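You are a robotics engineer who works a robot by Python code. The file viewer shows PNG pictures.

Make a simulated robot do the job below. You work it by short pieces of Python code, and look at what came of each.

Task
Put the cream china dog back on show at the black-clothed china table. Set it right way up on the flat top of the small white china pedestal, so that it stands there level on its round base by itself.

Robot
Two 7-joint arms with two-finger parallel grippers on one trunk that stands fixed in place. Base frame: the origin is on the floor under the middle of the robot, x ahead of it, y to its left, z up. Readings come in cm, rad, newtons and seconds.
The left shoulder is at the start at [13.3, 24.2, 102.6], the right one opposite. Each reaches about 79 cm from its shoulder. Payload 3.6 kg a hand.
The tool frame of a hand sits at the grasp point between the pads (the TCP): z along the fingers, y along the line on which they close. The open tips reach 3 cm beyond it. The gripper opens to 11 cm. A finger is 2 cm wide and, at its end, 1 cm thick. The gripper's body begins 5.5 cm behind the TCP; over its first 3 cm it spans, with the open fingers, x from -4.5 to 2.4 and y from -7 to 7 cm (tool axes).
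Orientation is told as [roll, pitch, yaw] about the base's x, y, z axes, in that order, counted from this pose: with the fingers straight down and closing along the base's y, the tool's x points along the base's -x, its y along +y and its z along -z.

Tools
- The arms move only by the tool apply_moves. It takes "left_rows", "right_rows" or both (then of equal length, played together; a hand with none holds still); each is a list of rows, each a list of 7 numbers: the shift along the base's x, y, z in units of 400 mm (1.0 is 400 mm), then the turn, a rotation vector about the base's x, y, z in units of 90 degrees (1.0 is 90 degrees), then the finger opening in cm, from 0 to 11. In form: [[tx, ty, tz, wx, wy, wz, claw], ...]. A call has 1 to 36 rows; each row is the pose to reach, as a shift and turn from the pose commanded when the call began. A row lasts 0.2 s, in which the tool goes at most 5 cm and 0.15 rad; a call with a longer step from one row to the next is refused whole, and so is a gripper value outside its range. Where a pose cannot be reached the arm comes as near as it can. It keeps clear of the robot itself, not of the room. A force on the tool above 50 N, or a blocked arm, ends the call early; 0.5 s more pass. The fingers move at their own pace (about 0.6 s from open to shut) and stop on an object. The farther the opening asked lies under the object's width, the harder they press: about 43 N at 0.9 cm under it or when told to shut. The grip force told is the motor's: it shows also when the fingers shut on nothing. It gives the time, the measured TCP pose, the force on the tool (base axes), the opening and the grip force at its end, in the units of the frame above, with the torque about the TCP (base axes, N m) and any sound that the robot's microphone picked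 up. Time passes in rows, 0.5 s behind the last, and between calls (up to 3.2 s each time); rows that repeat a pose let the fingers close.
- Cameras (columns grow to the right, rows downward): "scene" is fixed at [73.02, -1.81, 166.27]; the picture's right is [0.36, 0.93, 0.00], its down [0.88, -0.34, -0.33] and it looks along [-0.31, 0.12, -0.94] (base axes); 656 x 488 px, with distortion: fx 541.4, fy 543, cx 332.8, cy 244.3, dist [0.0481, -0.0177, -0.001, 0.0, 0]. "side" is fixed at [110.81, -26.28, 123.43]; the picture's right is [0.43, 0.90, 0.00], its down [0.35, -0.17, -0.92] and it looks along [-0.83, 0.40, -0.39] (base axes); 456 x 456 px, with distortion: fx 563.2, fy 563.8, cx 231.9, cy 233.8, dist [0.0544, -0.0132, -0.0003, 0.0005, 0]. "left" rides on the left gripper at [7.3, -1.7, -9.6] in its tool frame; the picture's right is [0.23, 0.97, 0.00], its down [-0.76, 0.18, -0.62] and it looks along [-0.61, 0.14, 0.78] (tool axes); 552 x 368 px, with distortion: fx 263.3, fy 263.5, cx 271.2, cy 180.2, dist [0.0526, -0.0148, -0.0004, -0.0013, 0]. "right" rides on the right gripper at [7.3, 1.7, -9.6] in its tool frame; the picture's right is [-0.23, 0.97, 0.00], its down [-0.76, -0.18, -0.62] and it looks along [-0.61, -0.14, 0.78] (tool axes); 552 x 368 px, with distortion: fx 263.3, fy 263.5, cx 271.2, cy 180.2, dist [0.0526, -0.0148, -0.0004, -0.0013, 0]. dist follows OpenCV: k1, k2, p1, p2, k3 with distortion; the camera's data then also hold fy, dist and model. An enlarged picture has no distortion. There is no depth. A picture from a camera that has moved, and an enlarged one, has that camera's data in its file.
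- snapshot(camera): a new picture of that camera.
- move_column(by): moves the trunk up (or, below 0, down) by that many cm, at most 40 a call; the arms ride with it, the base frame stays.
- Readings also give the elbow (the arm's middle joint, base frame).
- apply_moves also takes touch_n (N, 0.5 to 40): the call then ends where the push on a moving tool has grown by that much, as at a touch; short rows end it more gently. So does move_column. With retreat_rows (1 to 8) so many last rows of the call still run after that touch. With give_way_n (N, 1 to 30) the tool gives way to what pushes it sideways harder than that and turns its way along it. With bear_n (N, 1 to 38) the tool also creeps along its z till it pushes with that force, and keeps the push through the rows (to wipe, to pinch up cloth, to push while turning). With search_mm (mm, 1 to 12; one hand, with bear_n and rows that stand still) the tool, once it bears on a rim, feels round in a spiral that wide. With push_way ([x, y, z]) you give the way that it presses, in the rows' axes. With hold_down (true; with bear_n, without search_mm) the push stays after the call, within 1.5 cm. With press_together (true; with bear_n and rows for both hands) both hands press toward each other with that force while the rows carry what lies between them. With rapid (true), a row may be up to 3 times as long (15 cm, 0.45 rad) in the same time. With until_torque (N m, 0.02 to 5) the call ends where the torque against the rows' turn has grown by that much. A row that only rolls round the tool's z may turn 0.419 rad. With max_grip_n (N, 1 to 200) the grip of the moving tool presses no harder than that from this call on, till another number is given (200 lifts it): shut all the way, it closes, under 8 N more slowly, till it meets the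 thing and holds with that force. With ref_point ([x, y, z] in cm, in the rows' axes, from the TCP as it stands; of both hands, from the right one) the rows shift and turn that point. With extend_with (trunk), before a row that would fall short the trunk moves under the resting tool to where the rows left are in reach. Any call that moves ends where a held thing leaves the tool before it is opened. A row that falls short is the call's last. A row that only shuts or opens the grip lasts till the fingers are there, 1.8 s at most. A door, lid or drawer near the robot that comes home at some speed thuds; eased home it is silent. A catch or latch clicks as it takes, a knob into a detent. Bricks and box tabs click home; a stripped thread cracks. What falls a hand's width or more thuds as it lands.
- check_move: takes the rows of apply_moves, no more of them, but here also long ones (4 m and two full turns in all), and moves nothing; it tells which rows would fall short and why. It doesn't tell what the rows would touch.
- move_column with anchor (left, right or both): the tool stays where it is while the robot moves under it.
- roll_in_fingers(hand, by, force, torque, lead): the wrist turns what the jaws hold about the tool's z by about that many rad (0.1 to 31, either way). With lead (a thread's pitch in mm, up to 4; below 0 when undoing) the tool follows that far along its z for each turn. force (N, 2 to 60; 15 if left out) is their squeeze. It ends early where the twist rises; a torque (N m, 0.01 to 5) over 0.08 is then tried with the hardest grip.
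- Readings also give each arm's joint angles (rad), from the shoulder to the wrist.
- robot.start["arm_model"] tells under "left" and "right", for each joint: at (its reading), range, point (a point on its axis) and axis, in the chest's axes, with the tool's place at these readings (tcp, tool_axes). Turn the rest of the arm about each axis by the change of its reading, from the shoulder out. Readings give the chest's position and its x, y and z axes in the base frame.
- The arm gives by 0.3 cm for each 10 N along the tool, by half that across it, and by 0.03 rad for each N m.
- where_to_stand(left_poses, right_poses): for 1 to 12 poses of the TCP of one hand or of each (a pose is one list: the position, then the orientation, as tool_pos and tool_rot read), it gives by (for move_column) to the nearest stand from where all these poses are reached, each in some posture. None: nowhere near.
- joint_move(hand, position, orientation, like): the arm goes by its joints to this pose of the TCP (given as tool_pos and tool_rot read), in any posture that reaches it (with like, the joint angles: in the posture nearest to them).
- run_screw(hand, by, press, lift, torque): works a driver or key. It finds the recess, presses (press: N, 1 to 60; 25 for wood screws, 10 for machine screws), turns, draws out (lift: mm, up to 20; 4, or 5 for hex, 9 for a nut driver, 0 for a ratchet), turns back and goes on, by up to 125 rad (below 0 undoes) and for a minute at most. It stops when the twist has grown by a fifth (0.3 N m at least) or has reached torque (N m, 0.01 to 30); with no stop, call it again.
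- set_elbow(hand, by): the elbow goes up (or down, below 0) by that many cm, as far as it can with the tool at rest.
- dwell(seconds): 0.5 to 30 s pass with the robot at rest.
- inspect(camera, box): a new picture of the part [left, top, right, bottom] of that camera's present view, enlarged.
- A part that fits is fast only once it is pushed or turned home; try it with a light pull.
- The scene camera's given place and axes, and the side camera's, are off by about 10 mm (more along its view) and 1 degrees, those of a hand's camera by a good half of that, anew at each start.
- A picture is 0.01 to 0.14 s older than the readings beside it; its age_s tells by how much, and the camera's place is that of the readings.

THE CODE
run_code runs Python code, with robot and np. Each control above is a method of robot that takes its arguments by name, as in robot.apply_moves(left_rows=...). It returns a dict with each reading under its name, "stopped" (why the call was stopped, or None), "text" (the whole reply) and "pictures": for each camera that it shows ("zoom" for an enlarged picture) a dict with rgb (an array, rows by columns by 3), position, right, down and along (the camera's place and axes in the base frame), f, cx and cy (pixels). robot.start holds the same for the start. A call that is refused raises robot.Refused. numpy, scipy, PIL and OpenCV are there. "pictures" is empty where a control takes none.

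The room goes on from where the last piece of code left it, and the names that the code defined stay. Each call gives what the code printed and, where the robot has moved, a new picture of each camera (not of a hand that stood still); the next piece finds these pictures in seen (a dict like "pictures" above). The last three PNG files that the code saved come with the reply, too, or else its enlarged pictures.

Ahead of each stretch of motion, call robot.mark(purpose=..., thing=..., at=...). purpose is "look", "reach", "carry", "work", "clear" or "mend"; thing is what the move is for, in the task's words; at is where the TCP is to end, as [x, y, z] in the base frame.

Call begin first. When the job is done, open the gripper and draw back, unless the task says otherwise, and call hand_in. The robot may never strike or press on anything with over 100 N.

Request:
begin()

```text
The code runs in /workdir/runs/start0.
time_s: 0.0
left_tool_pos: [36.98, 18.35, 115.93]
left_tool_rot: [0.0, 0.004, 0.002]
left_force: [0.2, 0.5, -0.5]
left_wrist_torque: [-0.01, 0.02, -0.02]
left_width: 11.03
left_grasp_force: 0.1
left_joint angles: [2.759, 0.738, -1.47, 1.868, -1.747, 2.58, -2.838]
left_elbow: [29.4, 42.8, 122.11]
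right_tool_pos: [38.83, -13.76, 108.22]
right_tool_rot: [0.0, 0.002, 0.001]
right_force: [-0.3, 0.4, 0.5]
right_wrist_torque: [0.03, 0.0, 0.03]
right_width: 10.99
right_grasp_force: 0.0
right_joint angles: [2.506, 0.656, -1.379, 2.016, -1.714, 2.309, -2.485]
right_elbow: [34.78, -41.09, 118.1]
trunk travel left (down, up): [-14.6, 61.7]
chest position: [11.58, -0.01, 103.31]
chest axes: [[0.9479, 0.0, -0.3184], [0.0, 1.0, 0.0], [0.3184, 0.0, 0.9479]]
at 0 s; pictures: scene, right, left, side
```

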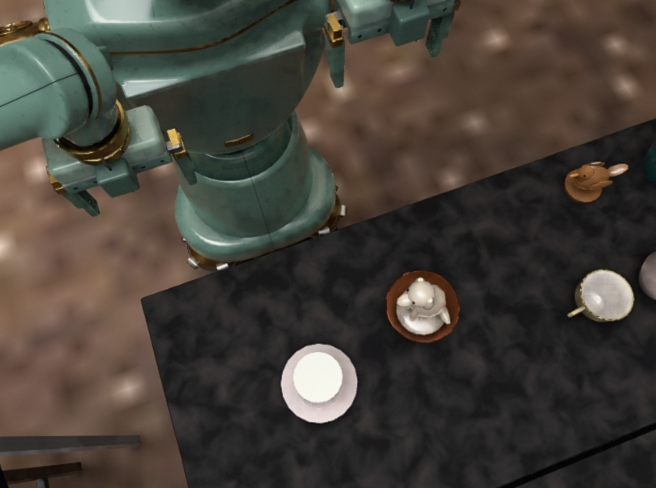

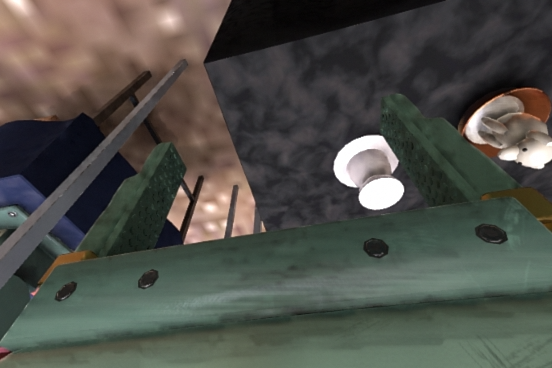

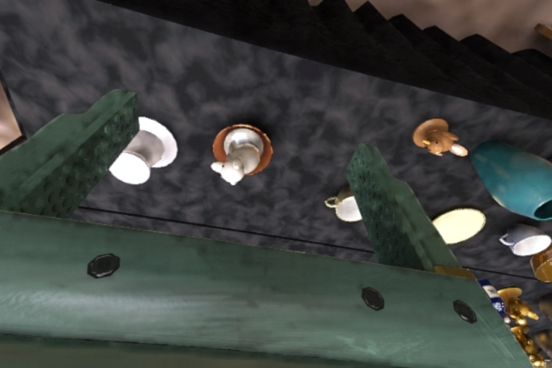

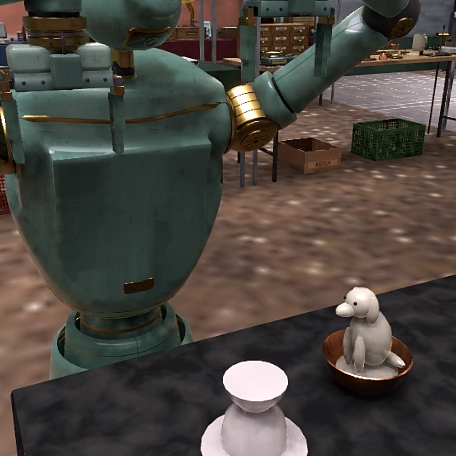

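```python
from PIL import Image
print(robot.start.keys())
for k,v in robot.start['pictures'].items():
    print(k,{a:(b if a!='rgb' else b.shape) for a,b in v.items()})
Z={}
def zoom(cam,box,name):
    r=robot.inspect(camera=cam,box=box)
    p=r['pictures']['zoom']; Z[name]=p
    Image.fromarray(np.array(p['rgb'],dtype=np.uint8)).save(name+'.png')
    print(name,{a:(b if a!='rgb' else b.shape) for a,b in p.items()})
    return p
zoom('side',[305,275,430,400],'side_dog')
zoom('scene',[370,255,475,360],'scene_dog')
zoom('side',[190,336,310,456],'side_ped');
print(robot.start['arm_model'])
```

```text
dict_keys(['stopped', 'text', 'time_s', 'left_tool_pos', 'left_tool_rot', 'left_force', 'left_wrist_torque', 'left_width', 'left_grasp_force', 'left_joint angles', 'left_elbow', 'right_tool_pos', 'right_tool_rot', 'right_force', 'right_wrist_torque', 'right_width', 'right_grasp_force', 'right_joint angles', 'right_elbow', 'trunk travel left (down, up)', 'chest position', 'chest axes', 'pictures', 'arm_model'])
scene {'position': array([ 73.02,  -1.81, 166.27]), 'right': array([0.3606, 0.9327, 0.    ]), 'down': array([ 0.8789, -0.3399, -0.3346]), 'along': array([-0.3121,  0.1207, -0.9423]), 'f': 541.4, 'cx': 332.8, 'cy': 244.3, 'fy': 543.0, 'dist': array([ 0.0481, -0.0177, -0.001 ,  0.    ,  0.    ]), 'model': 'radial', 'age_s': 0.015, 'rgb': (488, 656, 3)}
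right {'position': array([ 31.6 , -11.98, 117.93]), 'right': array([2.267e-01, 9.739e-01, 7.000e-04]), 'down': array([ 0.7631, -0.1781,  0.6213]), 'along': array([ 0.6052, -0.1404, -0.7836]), 'f': 263.3, 'cx': 271.2, 'cy': 180.2, 'fy': 263.5, 'dist': array([ 0.0526, -0.0148, -0.0004, -0.0013,  0.    ]), 'model': 'radial', 'age_s': 0.022, 'rgb': (368, 552, 3)}
left {'position': array([ 29.65,  16.66, 125.56]), 'right': array([-0.2303,  0.9731, -0.0017]), 'down': array([0.7617, 0.1814, 0.622 ]), 'along': array([ 0.6056,  0.1419, -0.783 ]), 'f': 263.3, 'cx': 271.2, 'cy': 180.2, 'fy': 263.5, 'dist': array([ 0.0526, -0.0148, -0.0004, -0.0013,  0.    ]), 'model': 'radial', 'age_s': 0.033, 'rgb': (368, 552, 3)}
side {'position': array([110.81, -26.28, 123.43]), 'right': array([0.431 , 0.9023, 0.    ]), 'down': array([ 0.351 , -0.1677, -0.9213]), 'along': array([-0.8313,  0.3971, -0.389 ]), 'f': 563.2, 'cx': 231.9, 'cy': 233.8, 'fy': 563.8, 'dist': array([ 0.0544, -0.0132, -0.0003,  0.0005,  0.    ]), 'model': 'radial', 'age_s': 0.041, 'rgb': (456, 456, 3)}
side_dog {'position': array([110.81, -26.28, 123.43]), 'right': array([0.431 , 0.9023, 0.    ]), 'down': array([ 0.351 , -0.1677, -0.9213]), 'along': array([-0.8313,  0.3971, -0.389 ]), 'f': 2067.9, 'cx': -266.6, 'cy': -150.4, 'age_s': 0.041, 'rgb': (456, 456, 3)}
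scene_dog {'position': array([ 73.02,  -1.81, 166.27]), 'right': array([0.3606, 0.9327, 0.    ]), 'down': array([ 0.8789, -0.3399, -0.3346]), 'along': array([-0.3121,  0.1207, -0.9423]), 'f': 2533.9, 'cx': -90.6, 'cy': -50.2, 'age_s': 0.015, 'rgb': (489, 656, 3)}
side_ped {'position': array([110.81, -26.28, 123.43]), 'right': array([0.431 , 0.9023, 0.    ]), 'down': array([ 0.351 , -0.1677, -0.9213]), 'along': array([-0.8313,  0.3971, -0.389 ]), 'f': 2145.8, 'cx': 159.3, 'cy': -385.6, 'age_s': 0.041, 'rgb': (456, 456, 3)}
{'left': {'at': [2.75884, 0.7388, -1.47044, 1.86733, -1.74638, 2.57977, -2.83738], 'range': [[-1.15192, 2.96706], [-0.40143, 2.56563], [-2.56563, 2.56563], [0.03491, 2.51327], [-2.86234, 2.86234], [-2.86234, 2.86234], [-3.00197, 3.00197]], 'point': [[1.93, 17.37, 0.01], [1.93, 24.17, 0.01], [4.51, 30.47, 6.43], [10.99, 43.03, 23.34], [12.53, 35.99, 29.77], [13.89, 18.36, 38.19], [15.64, 18.35, 32.97]], 'axis': [[0.0, -1.0, 0.0], [-0.9279, 0.0, 0.3729], [-0.2757, -0.6733, -0.686], [0.9484, -0.0741, -0.3084], [-0.0694, 0.9003, -0.4297], [0.0857, 0.8272, 0.5553], [-0.3179, 0.0011, 0.9481]], 'slides': [False, False, False, False, False, False, False], 'tcp': [19.93, 18.33, 20.17], 'tool_axes': [[-0.9481, -0.002, -0.3179], [-0.0015, 1.0, -0.0017], [0.3179, -0.0011, -0.9481]]}, 'right': {'at': [2.50542, 0.65555, -1.37968, 2.01603, -1.71409, 2.30942, -2.485], 'range': [[-1.15192, 2.96706], [-0.40143, 2.56563], [-2.56563, 2.56563], [0.03491, 2.51327], [-2.86234, 2.86234], [-2.86234, 2.86234], [-3.00197, 3.00197]], 'point': [[1.93, -17.37, 0.01], [1.93, -24.17, 0.01], [6.33, -29.88, 5.98], [17.2, -40.92, 21.65], [18.51, -32.66, 26.49], [18.12, -13.76, 31.61], [19.86, -13.76, 26.4]], 'axis': [[0.0, -1.0, 0.0], [0.8048, 0.0, -0.5936], [0.4705, -0.6096, 0.6379], [-0.8589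, -0.1506, 0.4896], [-0.02, 0.9649, 0.2618], [-0.3424, 0.6856, -0.6425], [0.318, -0.0001, -0.9481]], 'slides': [False, False, False, False, False, False, False], 'tcp': [24.16, -13.76, 13.6], 'tool_axes': [[-0.9481, -0.0004, -0.318], [-0.0004, 1.0, -0.0003], [0.318, -0.0001, -0.9481]]}}
at 0 s; pictures: side_dog.png, scene_dog.png, side_ped.png
```

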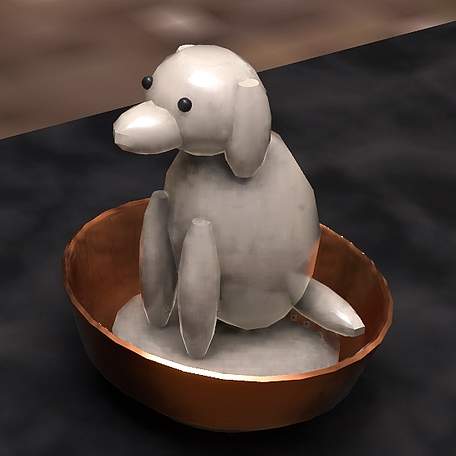

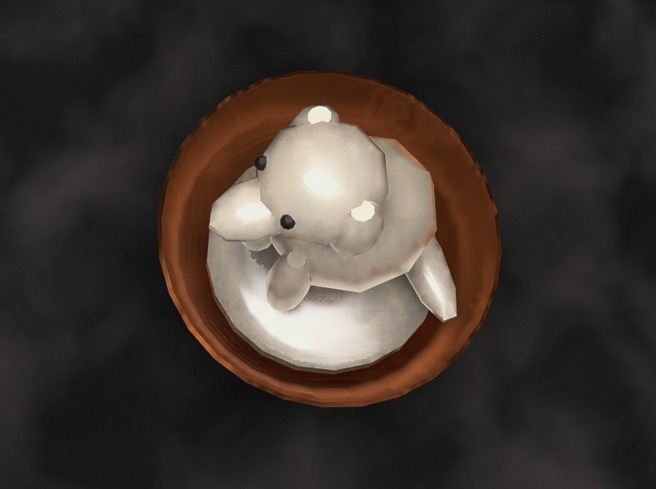

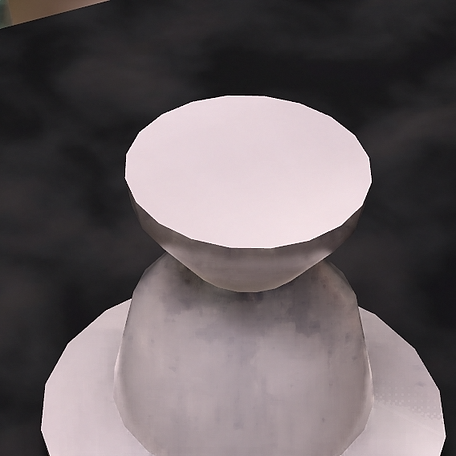

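```python
zoom('left',[197,115,292,195],'left_dog')
zoom('right',[450,80,552,180],'right_dog')
zoom('right',[320,125,420,220],'right_ped');
```

```text
left_dog {'position': array([ 29.65,  16.66, 125.56]), 'right': array([-0.2303,  0.9731, -0.0017]), 'down': array([0.7617, 0.1814, 0.622 ]), 'along': array([ 0.6056,  0.1419, -0.783 ]), 'f': 1230.0, 'cx': 399.8, 'cy': 303.1, 'age_s': 0.033, 'rgb': (372, 552, 3)}
right_dog {'position': array([ 31.6 , -11.98, 117.93]), 'right': array([2.267e-01, 9.739e-01, 7.000e-04]), 'down': array([ 0.7631, -0.1781,  0.6213]), 'along': array([ 0.6052, -0.1404, -0.7836]), 'f': 1004.4, 'cx': -491.8, 'cy': 372.5, 'age_s': 0.022, 'rgb': (372, 552, 3)}
right_ped {'position': array([ 31.6 , -11.98, 117.93]), 'right': array([2.267e-01, 9.739e-01, 7.000e-04]), 'down': array([ 0.7631, -0.1781,  0.6213]), 'along': array([ 0.6052, -0.1404, -0.7836]), 'f': 1035.6, 'cx': -108.7, 'cy': 216.0, 'age_s': 0.022, 'rgb': (372, 552, 3)}
at 0 s; pictures: left_dog.png, right_dog.png, right_ped.png
```

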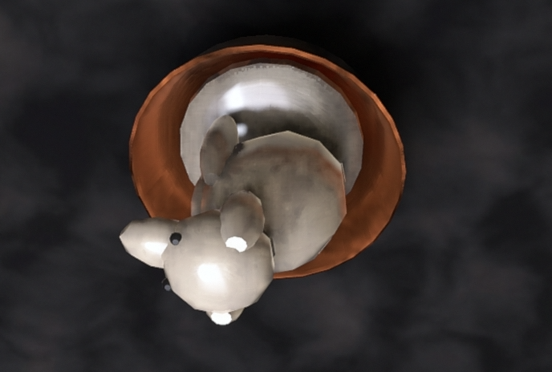

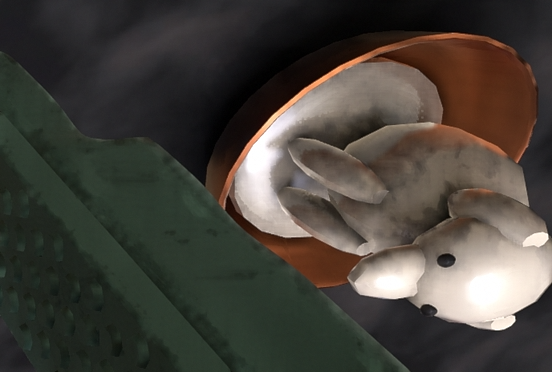

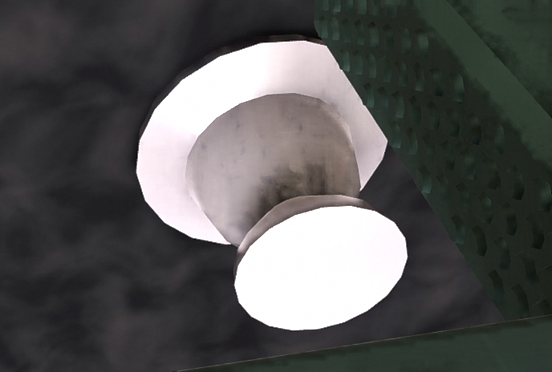

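```python
zoom('left',[95,108,190,195],'left_ped')
zoom('scene',[268,332,372,432],'scene_ped');
```

```text
left_ped {'position': array([ 29.65,  16.66, 125.56]), 'right': array([-0.2303,  0.9731, -0.0017]), 'down': array([0.7617, 0.1814, 0.622 ]), 'along': array([ 0.6056,  0.1419, -0.783 ]), 'f': 1137.9, 'cx': 822.0, 'cy': 308.6, 'age_s': 0.033, 'rgb': (372, 552, 3)}
scene_ped {'position': array([ 73.02,  -1.81, 166.27]), 'right': array([0.3606, 0.9327, 0.    ]), 'down': array([ 0.8789, -0.3399, -0.3346]), 'along': array([-0.3121,  0.1207, -0.9423]), 'f': 2674.1, 'cx': 391.2, 'cy': -431.6, 'age_s': 0.015, 'rgb': (489, 656, 3)}
at 0 s; pictures: left_ped.png, scene_ped.png
```

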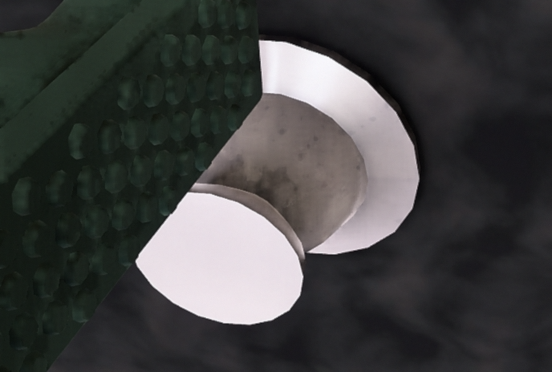

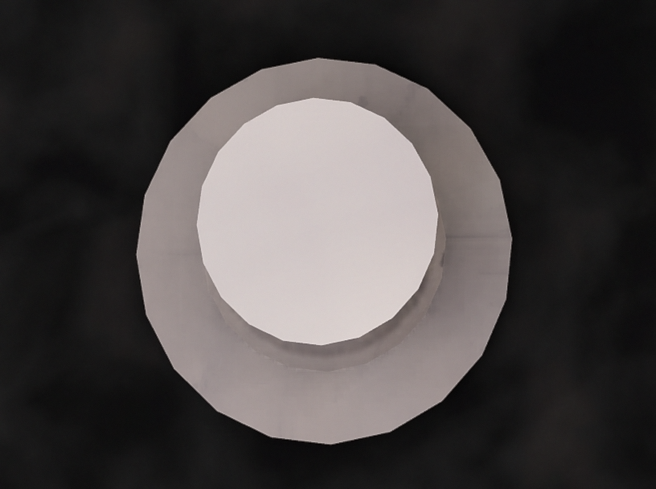

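```python
from scipy.spatial.transform import Rotation as Rot
from scipy.optimize import least_squares
import cv2
def camR(p): return np.array([p['right'],p['down'],p['along']])
def ray(p,uv):
    if 'dist' in p and p.get('dist') is not None:
        K=np.array([[p['f'],0,p['cx']],[0,p.get('fy',p['f']),p['cy']],[0,0,1]])
        x,y=cv2.undistortPoints(np.array([[uv]],float),K,np.array(p['dist'],float))[0,0]
    else:
        x=(uv[0]-p['cx'])/p['f']; y=(uv[1]-p['cy'])/p['f']
    d=camR(p).T@np.array([x,y,1]); return np.array(p['position'],float),d/np.linalg.norm(d)
def tri(obs):
    A=np.zeros((3,3));b=np.zeros(3);rs=[]
    for n,uv in obs:
        o,d=ray(Z[n],uv);M=np.eye(3)-np.outer(d,d);A+=M;b+=M@o;rs.append((o,M))
    X=np.linalg.solve(A,b);return X,[round(float(np.linalg.norm(M@(X-o))),2) for o,M in rs]
pts={'eyeL':[('side_dog',(184,104)),('scene_dog',(287.5,222)),('left_dog',(167,285)),('right_dog',(428,310))],
'eyeR':[('side_dog',(148,82)),('scene_dog',(262,162)),('left_dog',(176,239)),('right_dog',(446,260))],
'earL':[('side_dog',(248,82)),('scene_dog',(363,210)),('left_dog',(221,318)),('right_dog',(503,323))],
'earR':[('side_dog',(186,47)),('scene_dog',(319,115)),('left_dog',(236,243)),('right_dog',(536,239))],
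'nose':[('side_dog',(121,141)),('scene_dog',(212,220)),('left_dog',(123,240)),('right_dog',(354,274))],
'tail':[('side_dog',(358,330)),('scene_dog',(449,318))],
'legLtop':[('side_dog',(200,221)),('scene_dog',(297,258)),('right_dog',(365,249))],
'legRtop':[('side_dog',(160,194)),('left_dog',(210,178)),('right_dog',(381,196))],
'pedtop':[('side_ped',(248.5,170)),('scene_ped',(317.5,221)),('right_ped',(321.5,268))],
}
for k,o in pts.items(): 
    X,e=tri(o);print(k,X.round(2),e)
for k in ['scene','side','left','right']: Z[k]=robot.start['pictures'][k]
zoom('scene',[30,90,220,230],'scene_rh')
zoom('scene',[300,0,480,110],'scene_lh')
zoom('side',[0,0,340,170],'side_hands');
```

```text
eyeL [60.03 15.52 87.49] [0.67, 0.66, 1.04, 0.65]
eyeR [57.91 15.58 87.31] [0.7, 0.68, 1.03, 0.65]
earL [60.65 17.76 88.13] [0.66, 0.66, 1.0, 0.64]
earR [57.2  17.79 87.85] [0.67, 0.67, 0.99, 0.66]
nose [59.03 13.59 86.11] [0.82, 0.73, 1.17, 0.71]
tail [63.23 22.37 77.05] [0.16, 0.16]
legLtop [60.39 17.02 82.22] [0.62, 0.24, 0.51]
legRtop [58.25 16.13 82.48] [0.58, 0.83, 1.02]
pedtop [64.62 -0.88 83.73] [0.57, 0.27, 0.55]
scene_rh {'position': array([ 73.02,  -1.81, 166.27]), 'right': array([0.3606, 0.9327, 0.    ]), 'down': array([ 0.8789, -0.3399, -0.3346]), 'along': array([-0.3121,  0.1207, -0.9423]), 'f': 1901.2, 'cx': 1049.5, 'cy': 537.1, 'age_s': 0.015, 'rgb': (489, 656, 3)}
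scene_lh {'position': array([ 73.02,  -1.81, 166.27]), 'right': array([0.3606, 0.9327, 0.    ]), 'down': array([ 0.8789, -0.3399, -0.3346]), 'along': array([-0.3121,  0.1207, -0.9423]), 'f': 1985.0, 'cx': 119.8, 'cy': 897.4, 'age_s': 0.015, 'rgb': (489, 656, 3)}
side_hands {'position': array([110.81, -26.28, 123.43]), 'right': array([0.431 , 0.9023, 0.    ]), 'down': array([ 0.351 , -0.1677, -0.9213]), 'along': array([-0.8313,  0.3971, -0.389 ]), 'f': 760.4, 'cx': 310.4, 'cy': 314.4, 'age_s': 0.041, 'rgb': (456, 456, 3)}
at 0 s; pictures: scene_rh.png, scene_lh.png, side_hands.png
```

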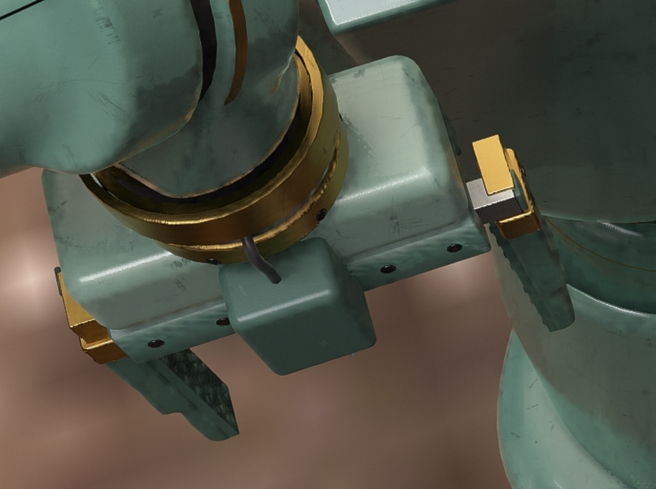

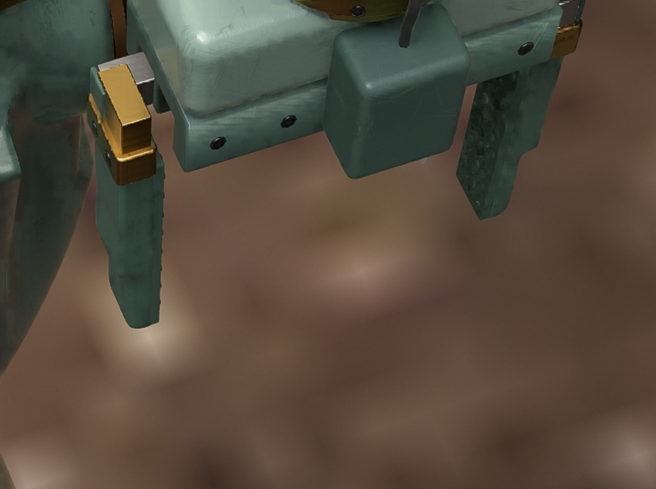

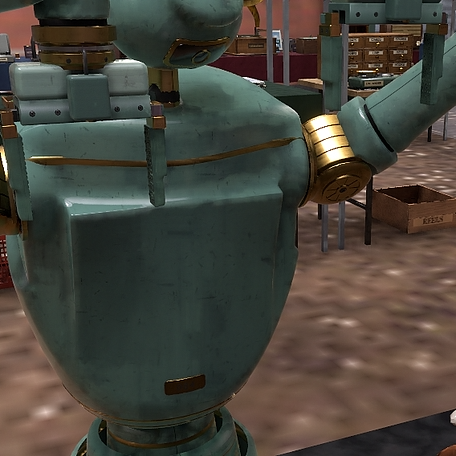

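```python
def proj(p,X,dr=None,dt=None):
    X=np.atleast_2d(X).astype(float)
    R=camR(p);o=np.array(p['position'],float)
    c=(X-o)@R.T
    if dt is not None: c=(c-dt)@Rot.from_rotvec(dr).as_matrix()
    x=c[:,0]/c[:,2];y=c[:,1]/c[:,2]
    if p.get('dist') is not None:
        k1,k2,p1,p2,k3=p['dist'];r2=x*x+y*y;f=1+k1*r2+k2*r2**2+k3*r2**3
        x,y=x*f+2*p1*x*y+p2*(r2+2*x*x),y*f+p1*(r2+2*y*y)+2*p2*x*y
    return np.c_[p['f']*x+p['cx'],p.get('fy',p['f'])*y+p['cy']]
R0=np.diag([-1.,1,-1])
def toolR(rpy): return Rot.from_euler('xyz',rpy).as_matrix()@R0
S=robot.start
def tw(hand,pt,st=S): return np.array(st[hand+'_tool_pos'])+np.atleast_2d(pt)@toolR(st[hand+'_tool_rot']).T
def qz(cam,box,name):
    p=robot.inspect(camera=cam,box=box)['pictures']['zoom'];Z[name]=p;return p
def tipcorners(hand,s,st=S):
    w=st[hand+'_width']/2
    return tw(hand,[[x,s*(w+t),3] for x,t in [(-1,0),(1,0),(1,1),(-1,1)]],st)
for cam in ['scene','side']:
    ims=[]
    for hand in ['right','left']:
        for s in [-1,1]:
            c=proj(Z[cam],tipcorners(hand,s)).mean(0)
            h=40 if cam=='scene' else 38
            l=int(max(0,c[0]-h));t=int(max(0,c[1]-h-10))
            n=f'{cam}_{hand}{s}'
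            p=qz(cam,[l,t,l+2*h,t+2*h],n)
            im=np.array(p['rgb'],np.uint8).copy()
            im=(255*(im/255.)**0.6).astype(np.uint8)
            uv=proj(p,tipcorners(hand,s));print(n,uv.round(1).tolist(),im.shape)
            for q in uv: cv2.circle(im,tuple(int(round(a)) for a in q),2,(255,0,0),-1)
            ims.append(im)
    Image.fromarray(np.vstack([np.hstack(ims[:2]),np.hstack(ims[2:])])).save(cam+'_tips.png')
ims=[]
for hand in ['right','left']:
    for s in [-1,1]:
        c=proj(Z[hand],tipcorners(hand,s)).mean(0)
        n=f'{hand}_own{s}'
        p=qz(hand,[int(c[0]-60),int(c[1]-30),int(c[0]+60),int(c[1]+50)],n)
        im=np.array(p['rgb'],np.uint8).copy()
        im=(255*(im/255.)**0.6).astype(np.uint8)
        uv=proj(p,tipcorners(hand,s));print(n,uv.round(1).tolist(),im.shape)
        for q in uv: cv2.circle(im,tuple(int(round(a)) for a in q),2,(255,0,0),-1)
        ims.append(im)
Image.fromarray(np.vstack([np.hstack(ims[:2]),np.hstack(ims[2:])])).save('own_tips.png')
```

```text
scene_right-1 [[365.5, 340.8], [342.5, 253.7], [292.9, 270.5], [315.4, 357.9]] (489, 656, 3)
scene_right1 [[321.1, 359.9], [293.8, 276.4], [341.2, 260.4], [368.9, 343.6]] (489, 656, 3)
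scene_left-1 [[375.2, 341.4], [336.3, 257.5], [286.9, 273.7], [325.4, 357.8]] (489, 656, 3)
scene_left1 [[326.4, 357.1], [283.1, 276.6], [330.4, 261.2], [374.0, 341.4]] (489, 656, 3)
side_right-1 [[192.5, 299.8], [179.0, 276.6], [128.5, 282.0], [140.8, 305.4]] (456, 456, 3)
side_right1 [[223.1, 302.9], [198.7, 282.4], [243.0, 277.7], [268.3, 298.0]] (456, 456, 3)
side_left-1 [[266.6, 293.6], [227.4, 283.4], [190.5, 285.7], [229.1, 296.0]] (456, 456, 3)
side_left1 [[238.5, 296.8], [193.7, 287.6], [226.7, 285.6], [271.9, 294.6]] (456, 456, 3)
right_own-1 [[347.4, 199.0], [276.3, 70.0], [200.4, 86.2], [276.6, 212.9]] (372, 552, 3)
right_own1 [[232.8, 232.2], [233.3, 71.9], [330.3, 51.1], [321.6, 214.8]] (372, 552, 3)
left_own-1 [[323.9, 233.9], [322.2, 74.0], [224.7, 53.2], [234.8, 216.4]] (372, 552, 3)
left_own1 [[210.4, 197.6], [281.2, 69.4], [357.2, 85.7], [281.3, 211.5]] (372, 552, 3)
at 0 s; pictures: scene_tips.png, side_tips.png, own_tips.png
```

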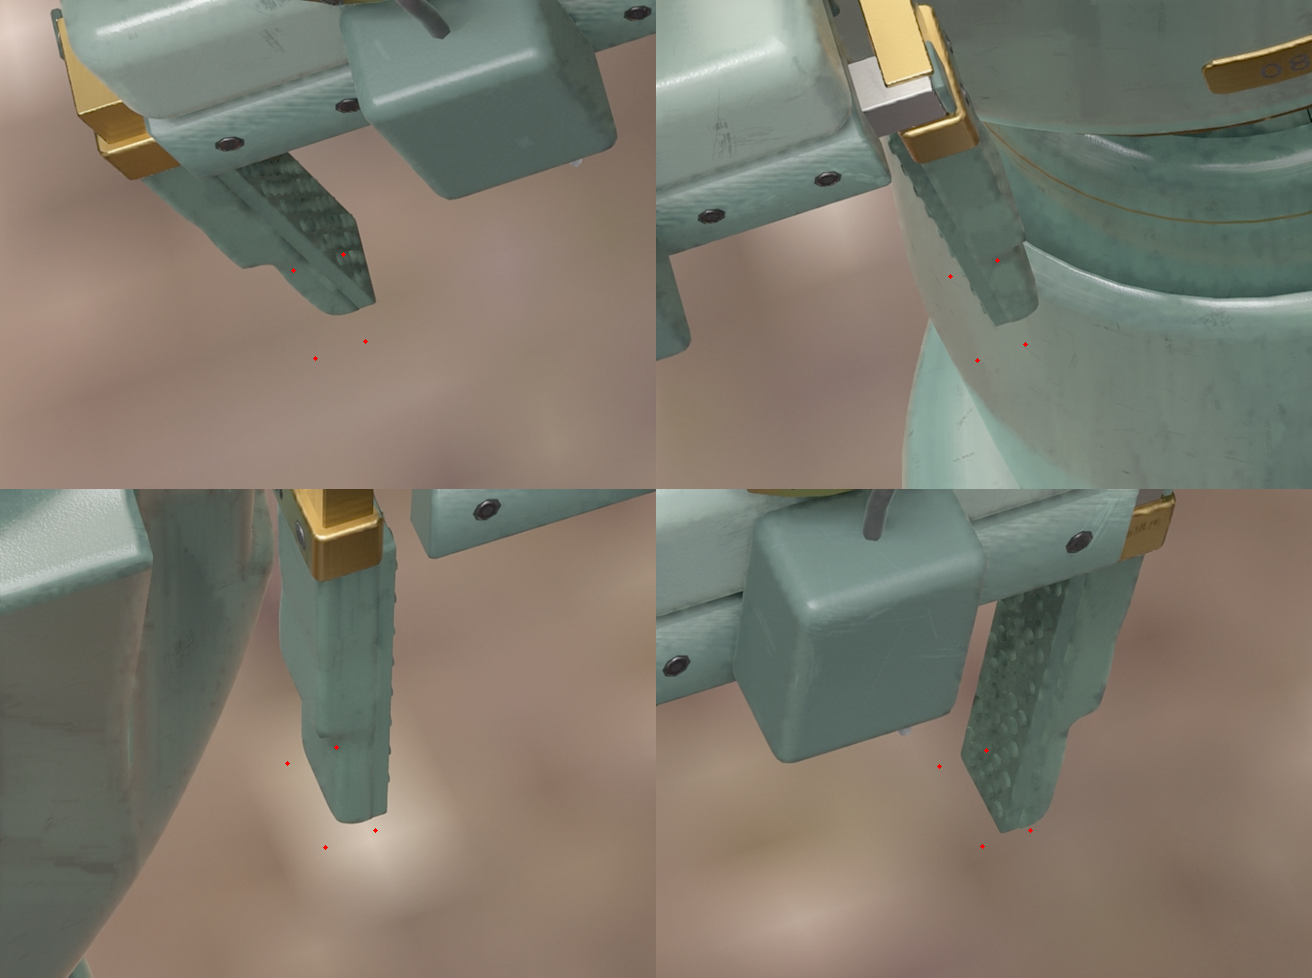

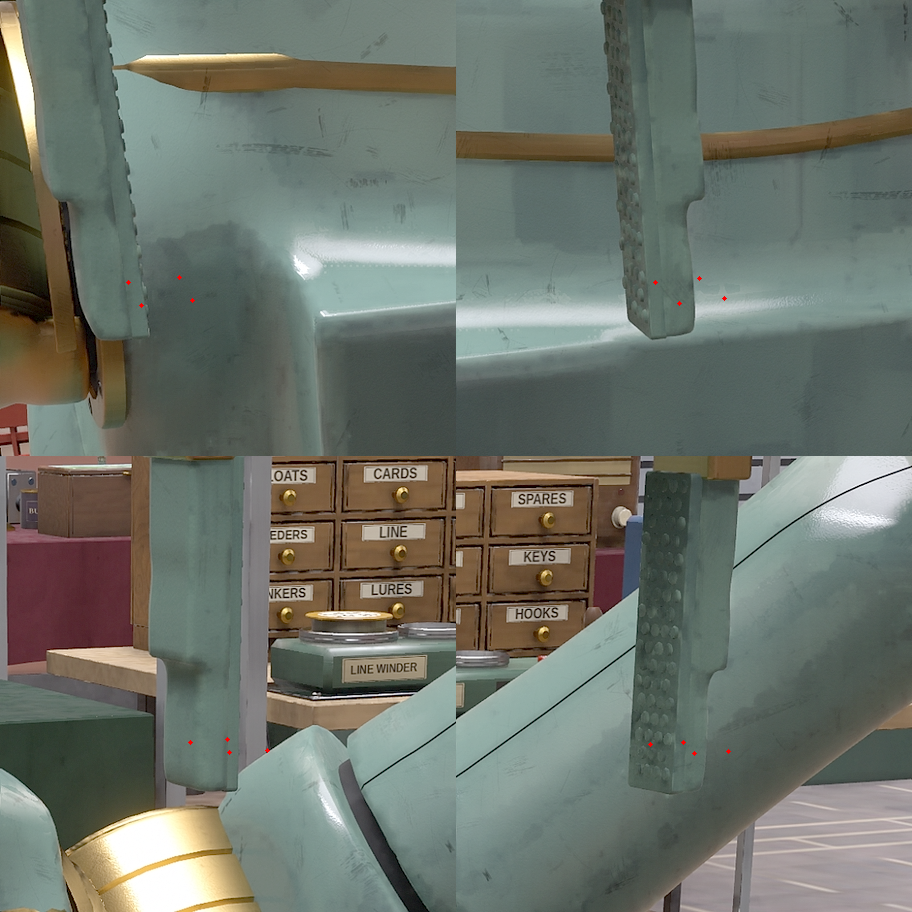

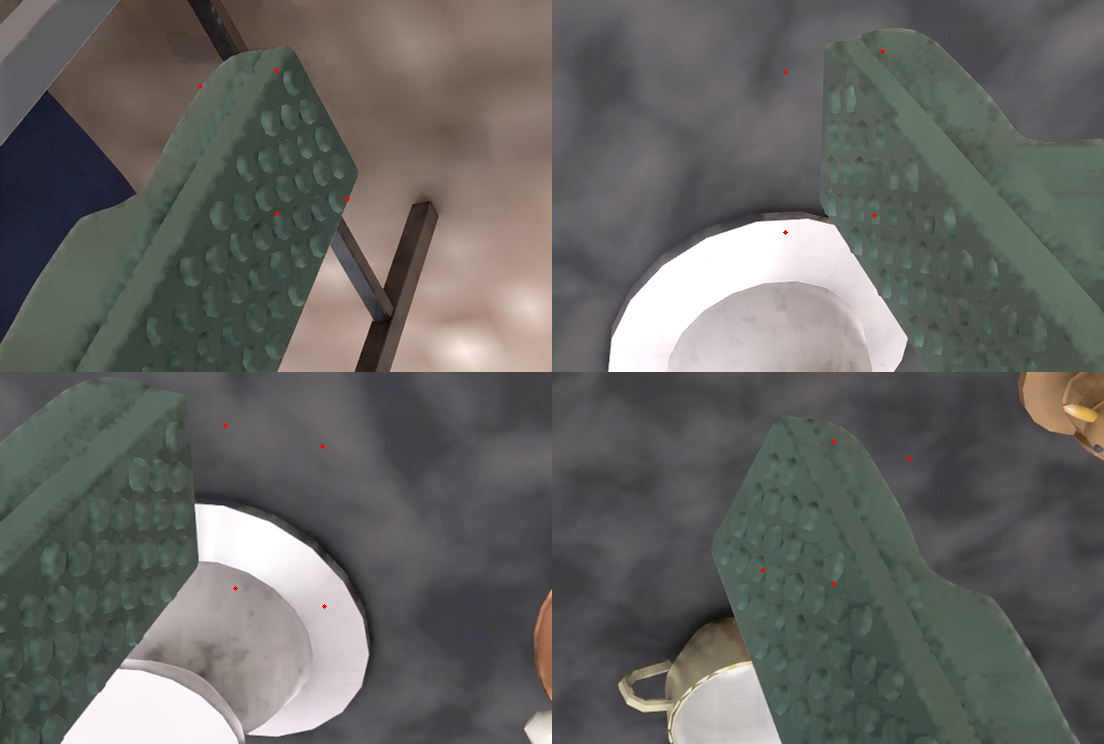

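```python
tips=[('scene_right-1','right',-1,-1,(376,302)),('scene_right-1','right',-1,1,(355,218)),('scene_right1','right',1,-1,(340,326)),
('scene_left-1','left',-1,-1,(387,323)),('scene_left1','left',1,-1,(346,344)),('scene_left1','left',1,1,(305,266)),
('side_right-1','right',-1,-1,(149,334)),('side_right1','right',1,-1,(196,339)),('side_right1','right',1,1,(173,319)),
('side_left-1','left',-1,-1,(238,334)),('side_left1','left',1,-1,(215,338)),('side_left1','left',1,1,(173,330)),
('right_own-1','right',-1,-1,(358,174)),('right_own-1','right',-1,1,(290,46)),('right_own1','right',1,-1,(269,204)),('right_own1','right',1,1,(274,43)),
('left_own-1','left',-1,-1,(199,193)),('left_own-1','left',-1,1,(186,23)),('left_own1','left',1,-1,(160,177)),('left_own1','left',1,1,(229,43))]
tips=[t+(S,) for t in tips]
circ={'pedtop':([64.6,-0.9,83.7,3.9],[('scene_ped',[(313,98),(351,102),(385,118),(413,144),(431,177),(438,215),(434,252),(418,287),(392,316),(359,336),(321,345),(283,341),(249,325),(221,298),(203,263),(197,224),(202,186),(218,152),(244,124),(277,105)]),
 ('side_ped',[(125,177),(129,153),(142,132),(164,114),(193,102),(226,96),(261,95),(295,101),(327,113),(353,132),(368,154),(372,179),(362,204),(340,226),(306,241),(266,248),(223,247),(183,238),(151,222),(131,200)]),
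 ('right_ped',[(234,286),(241,260),(261,236),(291,217),(324,207),(353,206),(379,213),(398,227),(407,251),(401,275),(381,299),(355,317),(325,329),(296,330),(268,324),(245,308)]),
 ('left_ped',[(213,193),(243,204),(271,222),(292,246),(303,272),(301,297),(287,314),(264,324),(232,324),(200,314),(170,297),(147,276)])]),
'pedbase':([64.6,-0.9,74,6.7],[('scene_ped',[(318,58),(376,64),(428,88),(471,128),(500,180),(512,239),(506,299),(482,355),(442,401),(390,432),(331,444),(271,437),(217,411),(174,369),(146,314),(136,254),(145,195),(171,141),(211,98),(262,70)]),
 ('side_ped',[(104,310),(68,343),(46,384),(41,429),(379,317),(416,351),(440,393),(446,438)]),
 ('right_ped',[(136,172),(140,140),(156,110),(183,81),(220,57),(263,43),(306,41),(145,201),(165,224),(194,239),(387,142),(377,172)]),
 ('left_ped',[(281,41),(322,52),(362,76),(394,107),(414,143),(419,180),(411,211),(392,235),(364,249),(332,254)])]),
'rim':([59,18,78,6.0],[('scene_dog',[(329,71),(380,79),(428,104),(470,146),(493,195),(501,247),(492,298),(466,346),(427,382),(380,402),(329,407),(275,397),(226,372),(188,331),(165,281),(158,229),(168,177),(194,131),(233,96),(280,76)]),
 ('left_dog',[(129,150),(137,113),(160,80),(195,57),(240,45),(288,47),(333,62),(372,90),(397,126),(406,165),(401,204),(380,238),(347,263),(305,276),(135,188)]),
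 ('side_dog',[(63,265),(75,235),(105,211),(140,199),(330,229),(371,262),(392,298),(389,333),(362,361),(315,378),(255,382),(190,372),(130,349),(87,318),(67,290)]),
 ('right_dog',[(222,190),(240,152),(275,112),(325,73),(380,45),(440,32),(490,39),(523,62),(538,98),(534,135),(228,232),(330,287)])]),
'dogbase':([59,18,75,4.1],[('scene_dog',[(207,260),(215,297),(236,332),(267,357),(304,369),(342,369),(378,360),(407,341),(427,313)]),
 ('left_dog',[(180,130),(190,101),(212,77),(243,64),(280,63),(315,76),(344,98),(360,128),(363,160),(182,160),(357,183)]),
 ('right_dog',[(233,192),(243,218),(268,234),(300,238),(385,61),(415,68),(436,88),(443,115)]),
 ('side_dog',[(112,330),(120,309),(138,294),(339,348),(335,335)])])}
cams=['scene','side','left','right']
pn=[k for k in pts if k not in('pedtop','legLtop','legRtop')]
def rayc(n,uv,C):
    p=Z[n];c=C[n.split('_')[0]]
    o,d=ray(p,uv);R=camR(p)
    return o+R.T@c[3:], R.T@Rot.from_rotvec(c[:3]).as_matrix()@R@d
def projc(n,X,C):
    c=C[n.split('_')[0]];return proj(Z[n],X,c[:3],c[3:])
def unpack(v):
    C={k:v[6*i:6*i+6] for i,k in enumerate(cams)};i=24
    fg=v[i:i+3];i+=3
    P={k:v[i+3*j:i+3*j+3] for j,k in enumerate(pn)};i+=3*len(pn)
    Ci={k:v[i+4*j:i+4*j+4] for j,k in enumerate(circ)}
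    return C,fg,P,Ci
def res(v,verbose=False):
    C,fg,P,Ci=unpack(v);r=[]
    for k in cams:
        s=1 if k in('scene','side') else .55
        r+=list(C[k][:3]/(np.radians(.7)*s))+list(C[k][3:]/(np.array([.7,.7,1.2])*s))
    r+=list((fg-[1,0,3])/[.1,.08,.1])
    for n,h,s,x,uv,st in tips:
        X=tw(h,[x*fg[0],s*(st[h+'_width']/2+fg[1]),fg[2]],st)
        e=projc(n,X,C)[0]-uv;r+=list(e/3.5)
        if verbose:print(n,e.round(1))
    for k in pn:
        for n,uv in pts[k]:
            e=projc(n,P[k],C)[0]-uv;r+=list(e/(4 if k=='nose' else 1.5))
            if verbose:print(k,n,e.round(1))
    for k,(_,ob) in circ.items():
        c=Ci[k]
        for n,uvs in ob:
            es=[]
            for uv in uvs:
                o,d=rayc(n,uv,C);X=o+d*(c[2]-o[2])/d[2]
                es.append(np.linalg.norm(X[:2]-c[:2])-c[3])
            r+=list(np.array(es)/(.07 if 'ped' in k else .15))
            if verbose:print(k,n,np.round(np.mean(es),2),np.round(np.std(es),2))
    r+=list((Ci['pedtop'][:2]-Ci['pedbase'][:2])/.03)
    return np.array(r)
def solve(verbose=True):
    global C,fg,P,Ci,sol
    v0=np.r_[np.zeros(24),1,0,3,np.concatenate([tri(pts[k])[0] for k in pn]),np.concatenate([circ[k][0] for k in circ])]
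    sol=least_squares(res,v0,loss='soft_l1',x_scale='jac');res(sol.x,verbose)
    C,fg,P,Ci=unpack(sol.x);sd=unpack(np.sqrt(np.diag(np.linalg.inv(sol.jac.T@sol.jac))))
    for k in C:print(k,np.degrees(C[k][:3]).round(2),C[k][3:].round(2))
    print(fg)
    for k in P:print(k,P[k].round(2),sd[2][k].round(2))
    for k in Ci:print(k,Ci[k].round(2),sd[3][k].round(2))
solve()
```

```text
scene_right-1 [0.5 0.1]
scene_right-1 [ 0.1 -0.7]
scene_right1 [-0.7  0. ]
scene_left-1 [-0.7  0.8]
scene_left1 [ 0.8 -0.5]
scene_left1 [ 0.7 -1.3]
side_right-1 [1.4 2.2]
side_right1 [0.2 0.5]
side_right1 [-0.7  0.4]
side_left-1 [-0.4 -1.3]
side_left1 [ 1.6 -0.8]
side_left1 [-0.2 -1.7]
right_own-1 [1.2 0.7]
right_own-1 [0.3 0.8]
right_own1 [-0.6 -2.1]
right_own1 [-1.1 -0.8]
left_own-1 [-0.5  0.9]
left_own-1 [-0.4  0.9]
left_own1 [-0.3 -1.2]
left_own1 [ 0.2 -0.1]
eyeL side_dog [0.1 0.1]
eyeL scene_dog [-0.5  0.1]
eyeL left_dog [ 0.4 -0.4]
eyeL right_dog [0.2 0.6]
eyeR side_dog [ 0.3 -0.2]
eyeR scene_dog [-0.4  0.2]
eyeR left_dog [ 0.3 -0.4]
eyeR right_dog [0.1 0.3]
earL side_dog [ 0.2 -0.3]
earL scene_dog [-0.4  0.6]
earL left_dog [ 0.1 -0.2]
earL right_dog [ 0.2 -0.2]
earR side_dog [1.  0.2]
earR scene_dog [-0.7 -1. ]
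earR left_dog [0.2 0.2]
earR right_dog [-0.4  0.3]
nose side_dog [-2.6 -2.6]
nose scene_dog [1.5 3.7]
nose left_dog [ 2.9 -7.5]
nose right_dog [-0.2  2.7]
tail side_dog [ 0.2 -0. ]
tail scene_dog [-0.2 -0.1]
pedtop scene_ped 0.0 0.02
pedtop side_ped 0.02 0.05
pedtop right_ped -0.01 0.04
pedtop left_ped -0.01 0.07
pedbase scene_ped 0.0 0.01
pedbase side_ped -0.0 0.02
pedbase right_ped -0.01 0.04
pedbase left_ped 0.01 0.03
rim scene_dog -0.01 0.06
rim left_dog 0.02 0.03
rim side_dog -0.0 0.05
rim right_dog -0.03 0.13
dogbase scene_dog -0.03 0.05
dogbase left_dog 0.04 0.06
dogbase right_dog 0.04 0.1
dogbase side_dog -0.06 0.09
scene [-0.23 -0.15 -0.71] [ 0.09  0.18 -0.36]
side [ 0.68  0.4  -0.08] [ 0.07 -0.02  0.52]
left [-0.27  0.46 -0.1 ] [0.84 0.19 0.78]
right [-0.46  0.16  0.01] [-0.33  0.18  0.08]
[0.97599425 0.0933256  3.0038627 ]
eyeL [60.26 15.95 87.83] [0.08 0.06 0.13]
eyeR [58.15 15.99 87.66] [0.07 0.06 0.13]
earL [60.86 18.18 88.49] [0.08 0.06 0.13]
earR [57.42 18.2  88.22] [0.08 0.06 0.13]
nose [59.25 14.02 86.41] [0.14 0.11 0.2 ]
tail [63.89 21.9  78.94] [0.11 0.09 0.17]
pedtop [65.03 -0.95 84.72  3.61] [0.08 0.05 0.13 0.01]
pedbase [65.02 -0.94 75.75  6.21] [0.09 0.06 0.15 0.02]
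rim [59.78 19.1  79.3   6.04] [0.09 0.07 0.14 0.02]
dogbase [60.07 19.12 76.94  4.19] [0.1  0.08 0.18 0.03]
at 0 s; pictures: none, as the robot has not moved
```

```python
def big(n,s=2,g=0.8):
    im=np.array(Z[n]['rgb'],np.uint8);im=(255*(im/255.)**g).astype(np.uint8)
    return cv2.resize(im,None,fx=s,fy=s,interpolation=cv2.INTER_CUBIC)
qz('side',[329,318,409,398],'side_b');Image.fromarray(big('side_b')).save('side_b.png')
qz('scene',[383,268,463,346],'scene_b');Image.fromarray(big('scene_b')).save('scene_b.png')
qz('left',[205,122,280,187],'left_b');Image.fromarray(big('left_b')).save('left_b.png')
```

```text
at 0 s; pictures: side_b.png, scene_b.png, left_b.png
```

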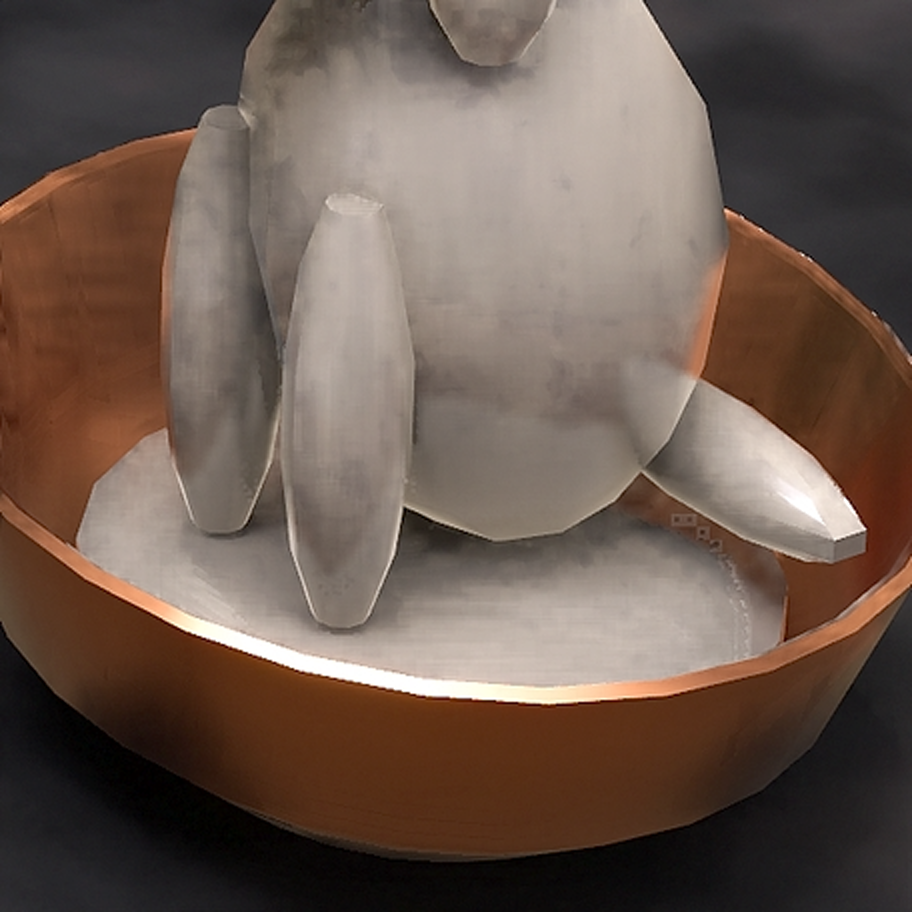

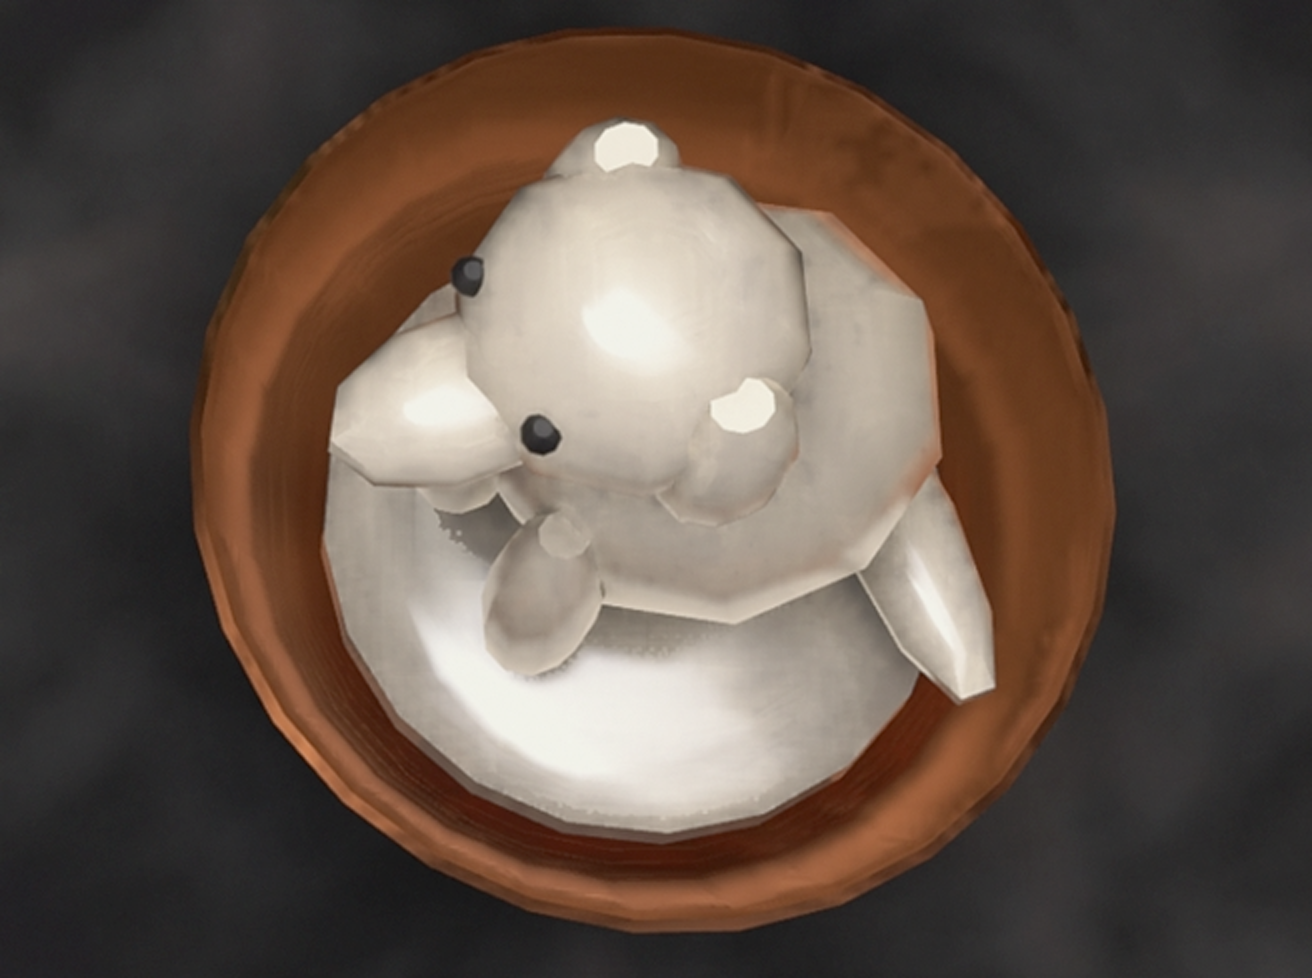

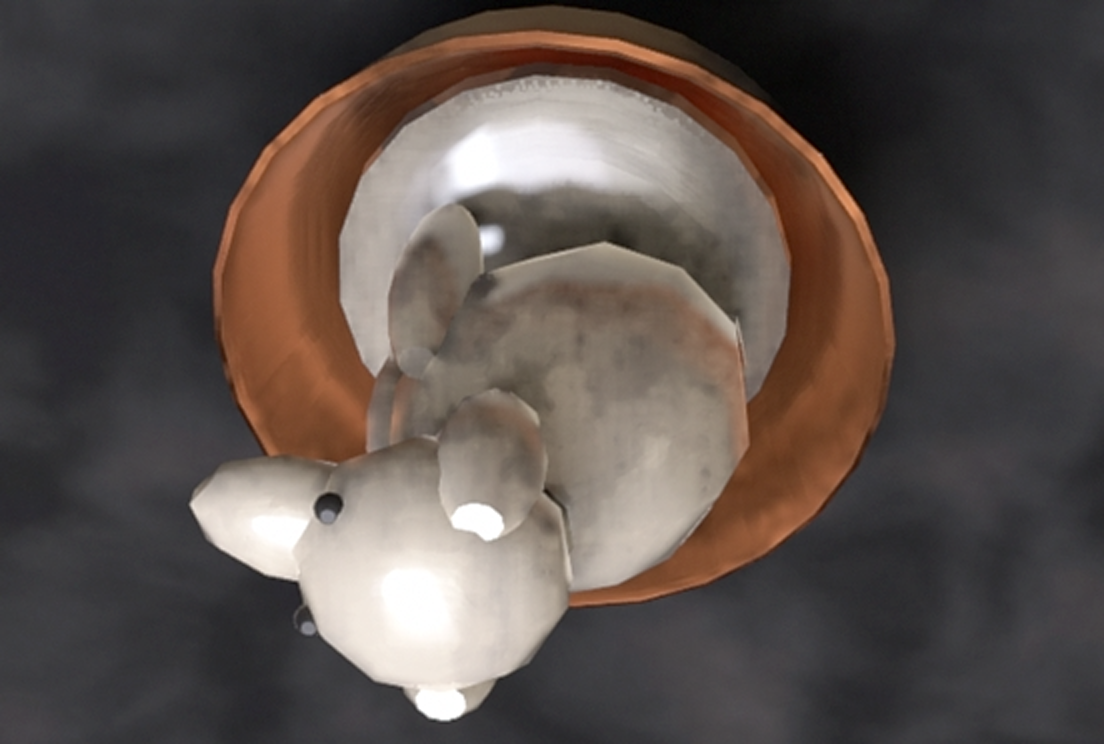

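```python
h2=lambda L:[((u+.5)/2-.5,(v+.5)/2-.5) for u,v in L]
bo=[('scene_b',h2([(322,545),(346,634),(399,716),(474,779),(566,819),(665,832),(758,816),(839,773)])),
('left_b',h2([(340,234),(363,174),(403,125),(461,91),(529,75),(603,80),(671,105),(729,146),(770,202),(790,264),(785,332),(756,393),(342,301),(365,362)])),
('side_b',h2([(76,541),(94,486),(142,438),(784,570),(786,630)]))]
def ngon(v,N=20):
    a=v[6]+np.arange(N)*2*np.pi/N
    return v[:3]+Rot.from_rotvec([v[4],v[5],0]).apply(np.c_[np.cos(a),np.sin(a),0*a]*v[3])
def rb(v,bo=bo):
    r=[]
    for n,uvs in bo:
        q=projc(n,ngon(v),C)
        for uv in uvs:
            d=q-uv;r+=list(d[np.argmin((d**2).sum(1))])
    return np.array(r)
best=min((least_squares(rb,[60.07,19.12,76.9,4.15,0,-.08,ph],loss='soft_l1') for ph in np.linspace(0,.3,7)),key=lambda s:s.cost)
vb=best.x;print(vb[:4].round(2),np.degrees(vb[4:]).round(2),np.abs(best.fun).mean(),best.fun.round(1))
def tric(obs):
    A=np.zeros((3,3));b=np.zeros(3);rs=[]
    for n,uv in obs:
        o,d=rayc(n,uv,C);M=np.eye(3)-np.outer(d,d);A+=M;b+=M@o;rs.append((o,M))
    X=np.linalg.solve(A,b);return X,[round(float(np.linalg.norm(M@(X-o))),2) for o,M in rs]
Rd=Rot.from_rotvec([vb[4],vb[5],0]);Od=vb[:3]
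loc=lambda X:Rd.inv().apply(X-Od)
for k in P:print(k,loc(P[k]).round(2))
for k,o in {'legL':[('side_b',(355,204)),('scene_b',(563,533))],'legR':[('side_b',(227,116)),('left_b',(414,361))]}.items():
    X,e=tric([(n,h2([uv])[0]) for n,uv in o]);print(k,X.round(2),loc(X).round(2),e)
# ellipsoid fit of the body and head by tangent rays
def fit_ell(obs,v0):
    rs=[rayc(n,uv,C) for n,uvs in obs for uv in uvs]
    def f(v):
        Rm=Rot.from_rotvec([v[6],0,0]);r=[]
        for o,d in rs:
            oo=Rm.inv().apply(loc(o)-v[:3])/v[3:6];dd=Rm.inv().apply(Rd.inv().apply(d))/v[3:6];dd/=np.linalg.norm(dd)
            r.append((np.linalg.norm(oo-dd*(oo@dd))-1)*np.mean(v[3:6]))
        return np.r_[r,v[6]*.02]
    s=least_squares(f,v0);print(s.x.round(2),np.abs(s.fun).mean().round(3));return s.x
body=fit_ell([('scene_b',h2([(832,213),(922,298),(940,460),(862,570),(736,623),(605,605)])),('left_b',h2([(486,272),(605,242),(683,267),(737,325),(748,442),(712,515),(660,565),(610,588)])),
('side_b',h2([(246,50),(270,10),(650,5),(706,103),(728,250),(700,380),(642,470),(570,530),(497,541),(410,510)])),('right_dog',[(385,125),(440,123),(490,142),(524,168)])],[0,.5,4,2.7,3,4,0])
head=fit_ell([('scene_b',h2([(530,185),(725,175),(802,252),(811,355),(640,493),(470,375)])),('left_b',h2([(298,575),(322,645),(370,680),(535,655),(572,585),(405,440)])),('side_dog',[(160,63),(213,45),(238,54),(255,72),(200,155)]),('right_dog',[(440,220),(445,320),(530,305)])],[0,-1.3,10,2,2,2,0])
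```

```text
[60.03 19.07 77.12  4.15] [  1.93  -4.72 -35.94] 1.2652411767063678 [-0.1 -1.9 -0.2 -0.2 -0.5  0.   0.2  0.7  0.5  0.3  0.9 -1.3  2.7 -3.6
  3.9 -6.6 -0.2  1.4 -1.2  1.2 -0.2  0.4  0.4 -0.3  1.5 -0.1  1.2  0.3
  1.6  1.2  1.   2.8 -0.   3.2 -1.1  3.8 -0.9  1.3  0.9 -0.8 -0.6 -0.2
 -0.8 -0.3 -1.8  0.8 -2.   0.4 -1.8  0.5 -0.9  1.1 -5.7  0.7]
eyeL [ 1.12 -2.76 10.76]
eyeR [-1.   -2.72 10.76]
earL [ 1.77 -0.51 11.29]
earR [-1.68 -0.5  11.3 ]
nose [-0.01 -4.73  9.49]
tail [4.   2.88 1.4 ]
legL [60.73 16.82 83.1 ] [ 1.19 -2.05  5.97] [0.02, 0.02]
legR [58.39 16.77 82.95] [-1.15 -2.1   6.02] [0.03, 0.03]
[0.04 0.67 4.49 2.6  2.96 4.31 0.22] 0.03
[ 0.06 -0.97 10.01  2.05  2.21  1.98 -0.6 ] 0.027
at 0 s; pictures: none, as the robot has not moved
```

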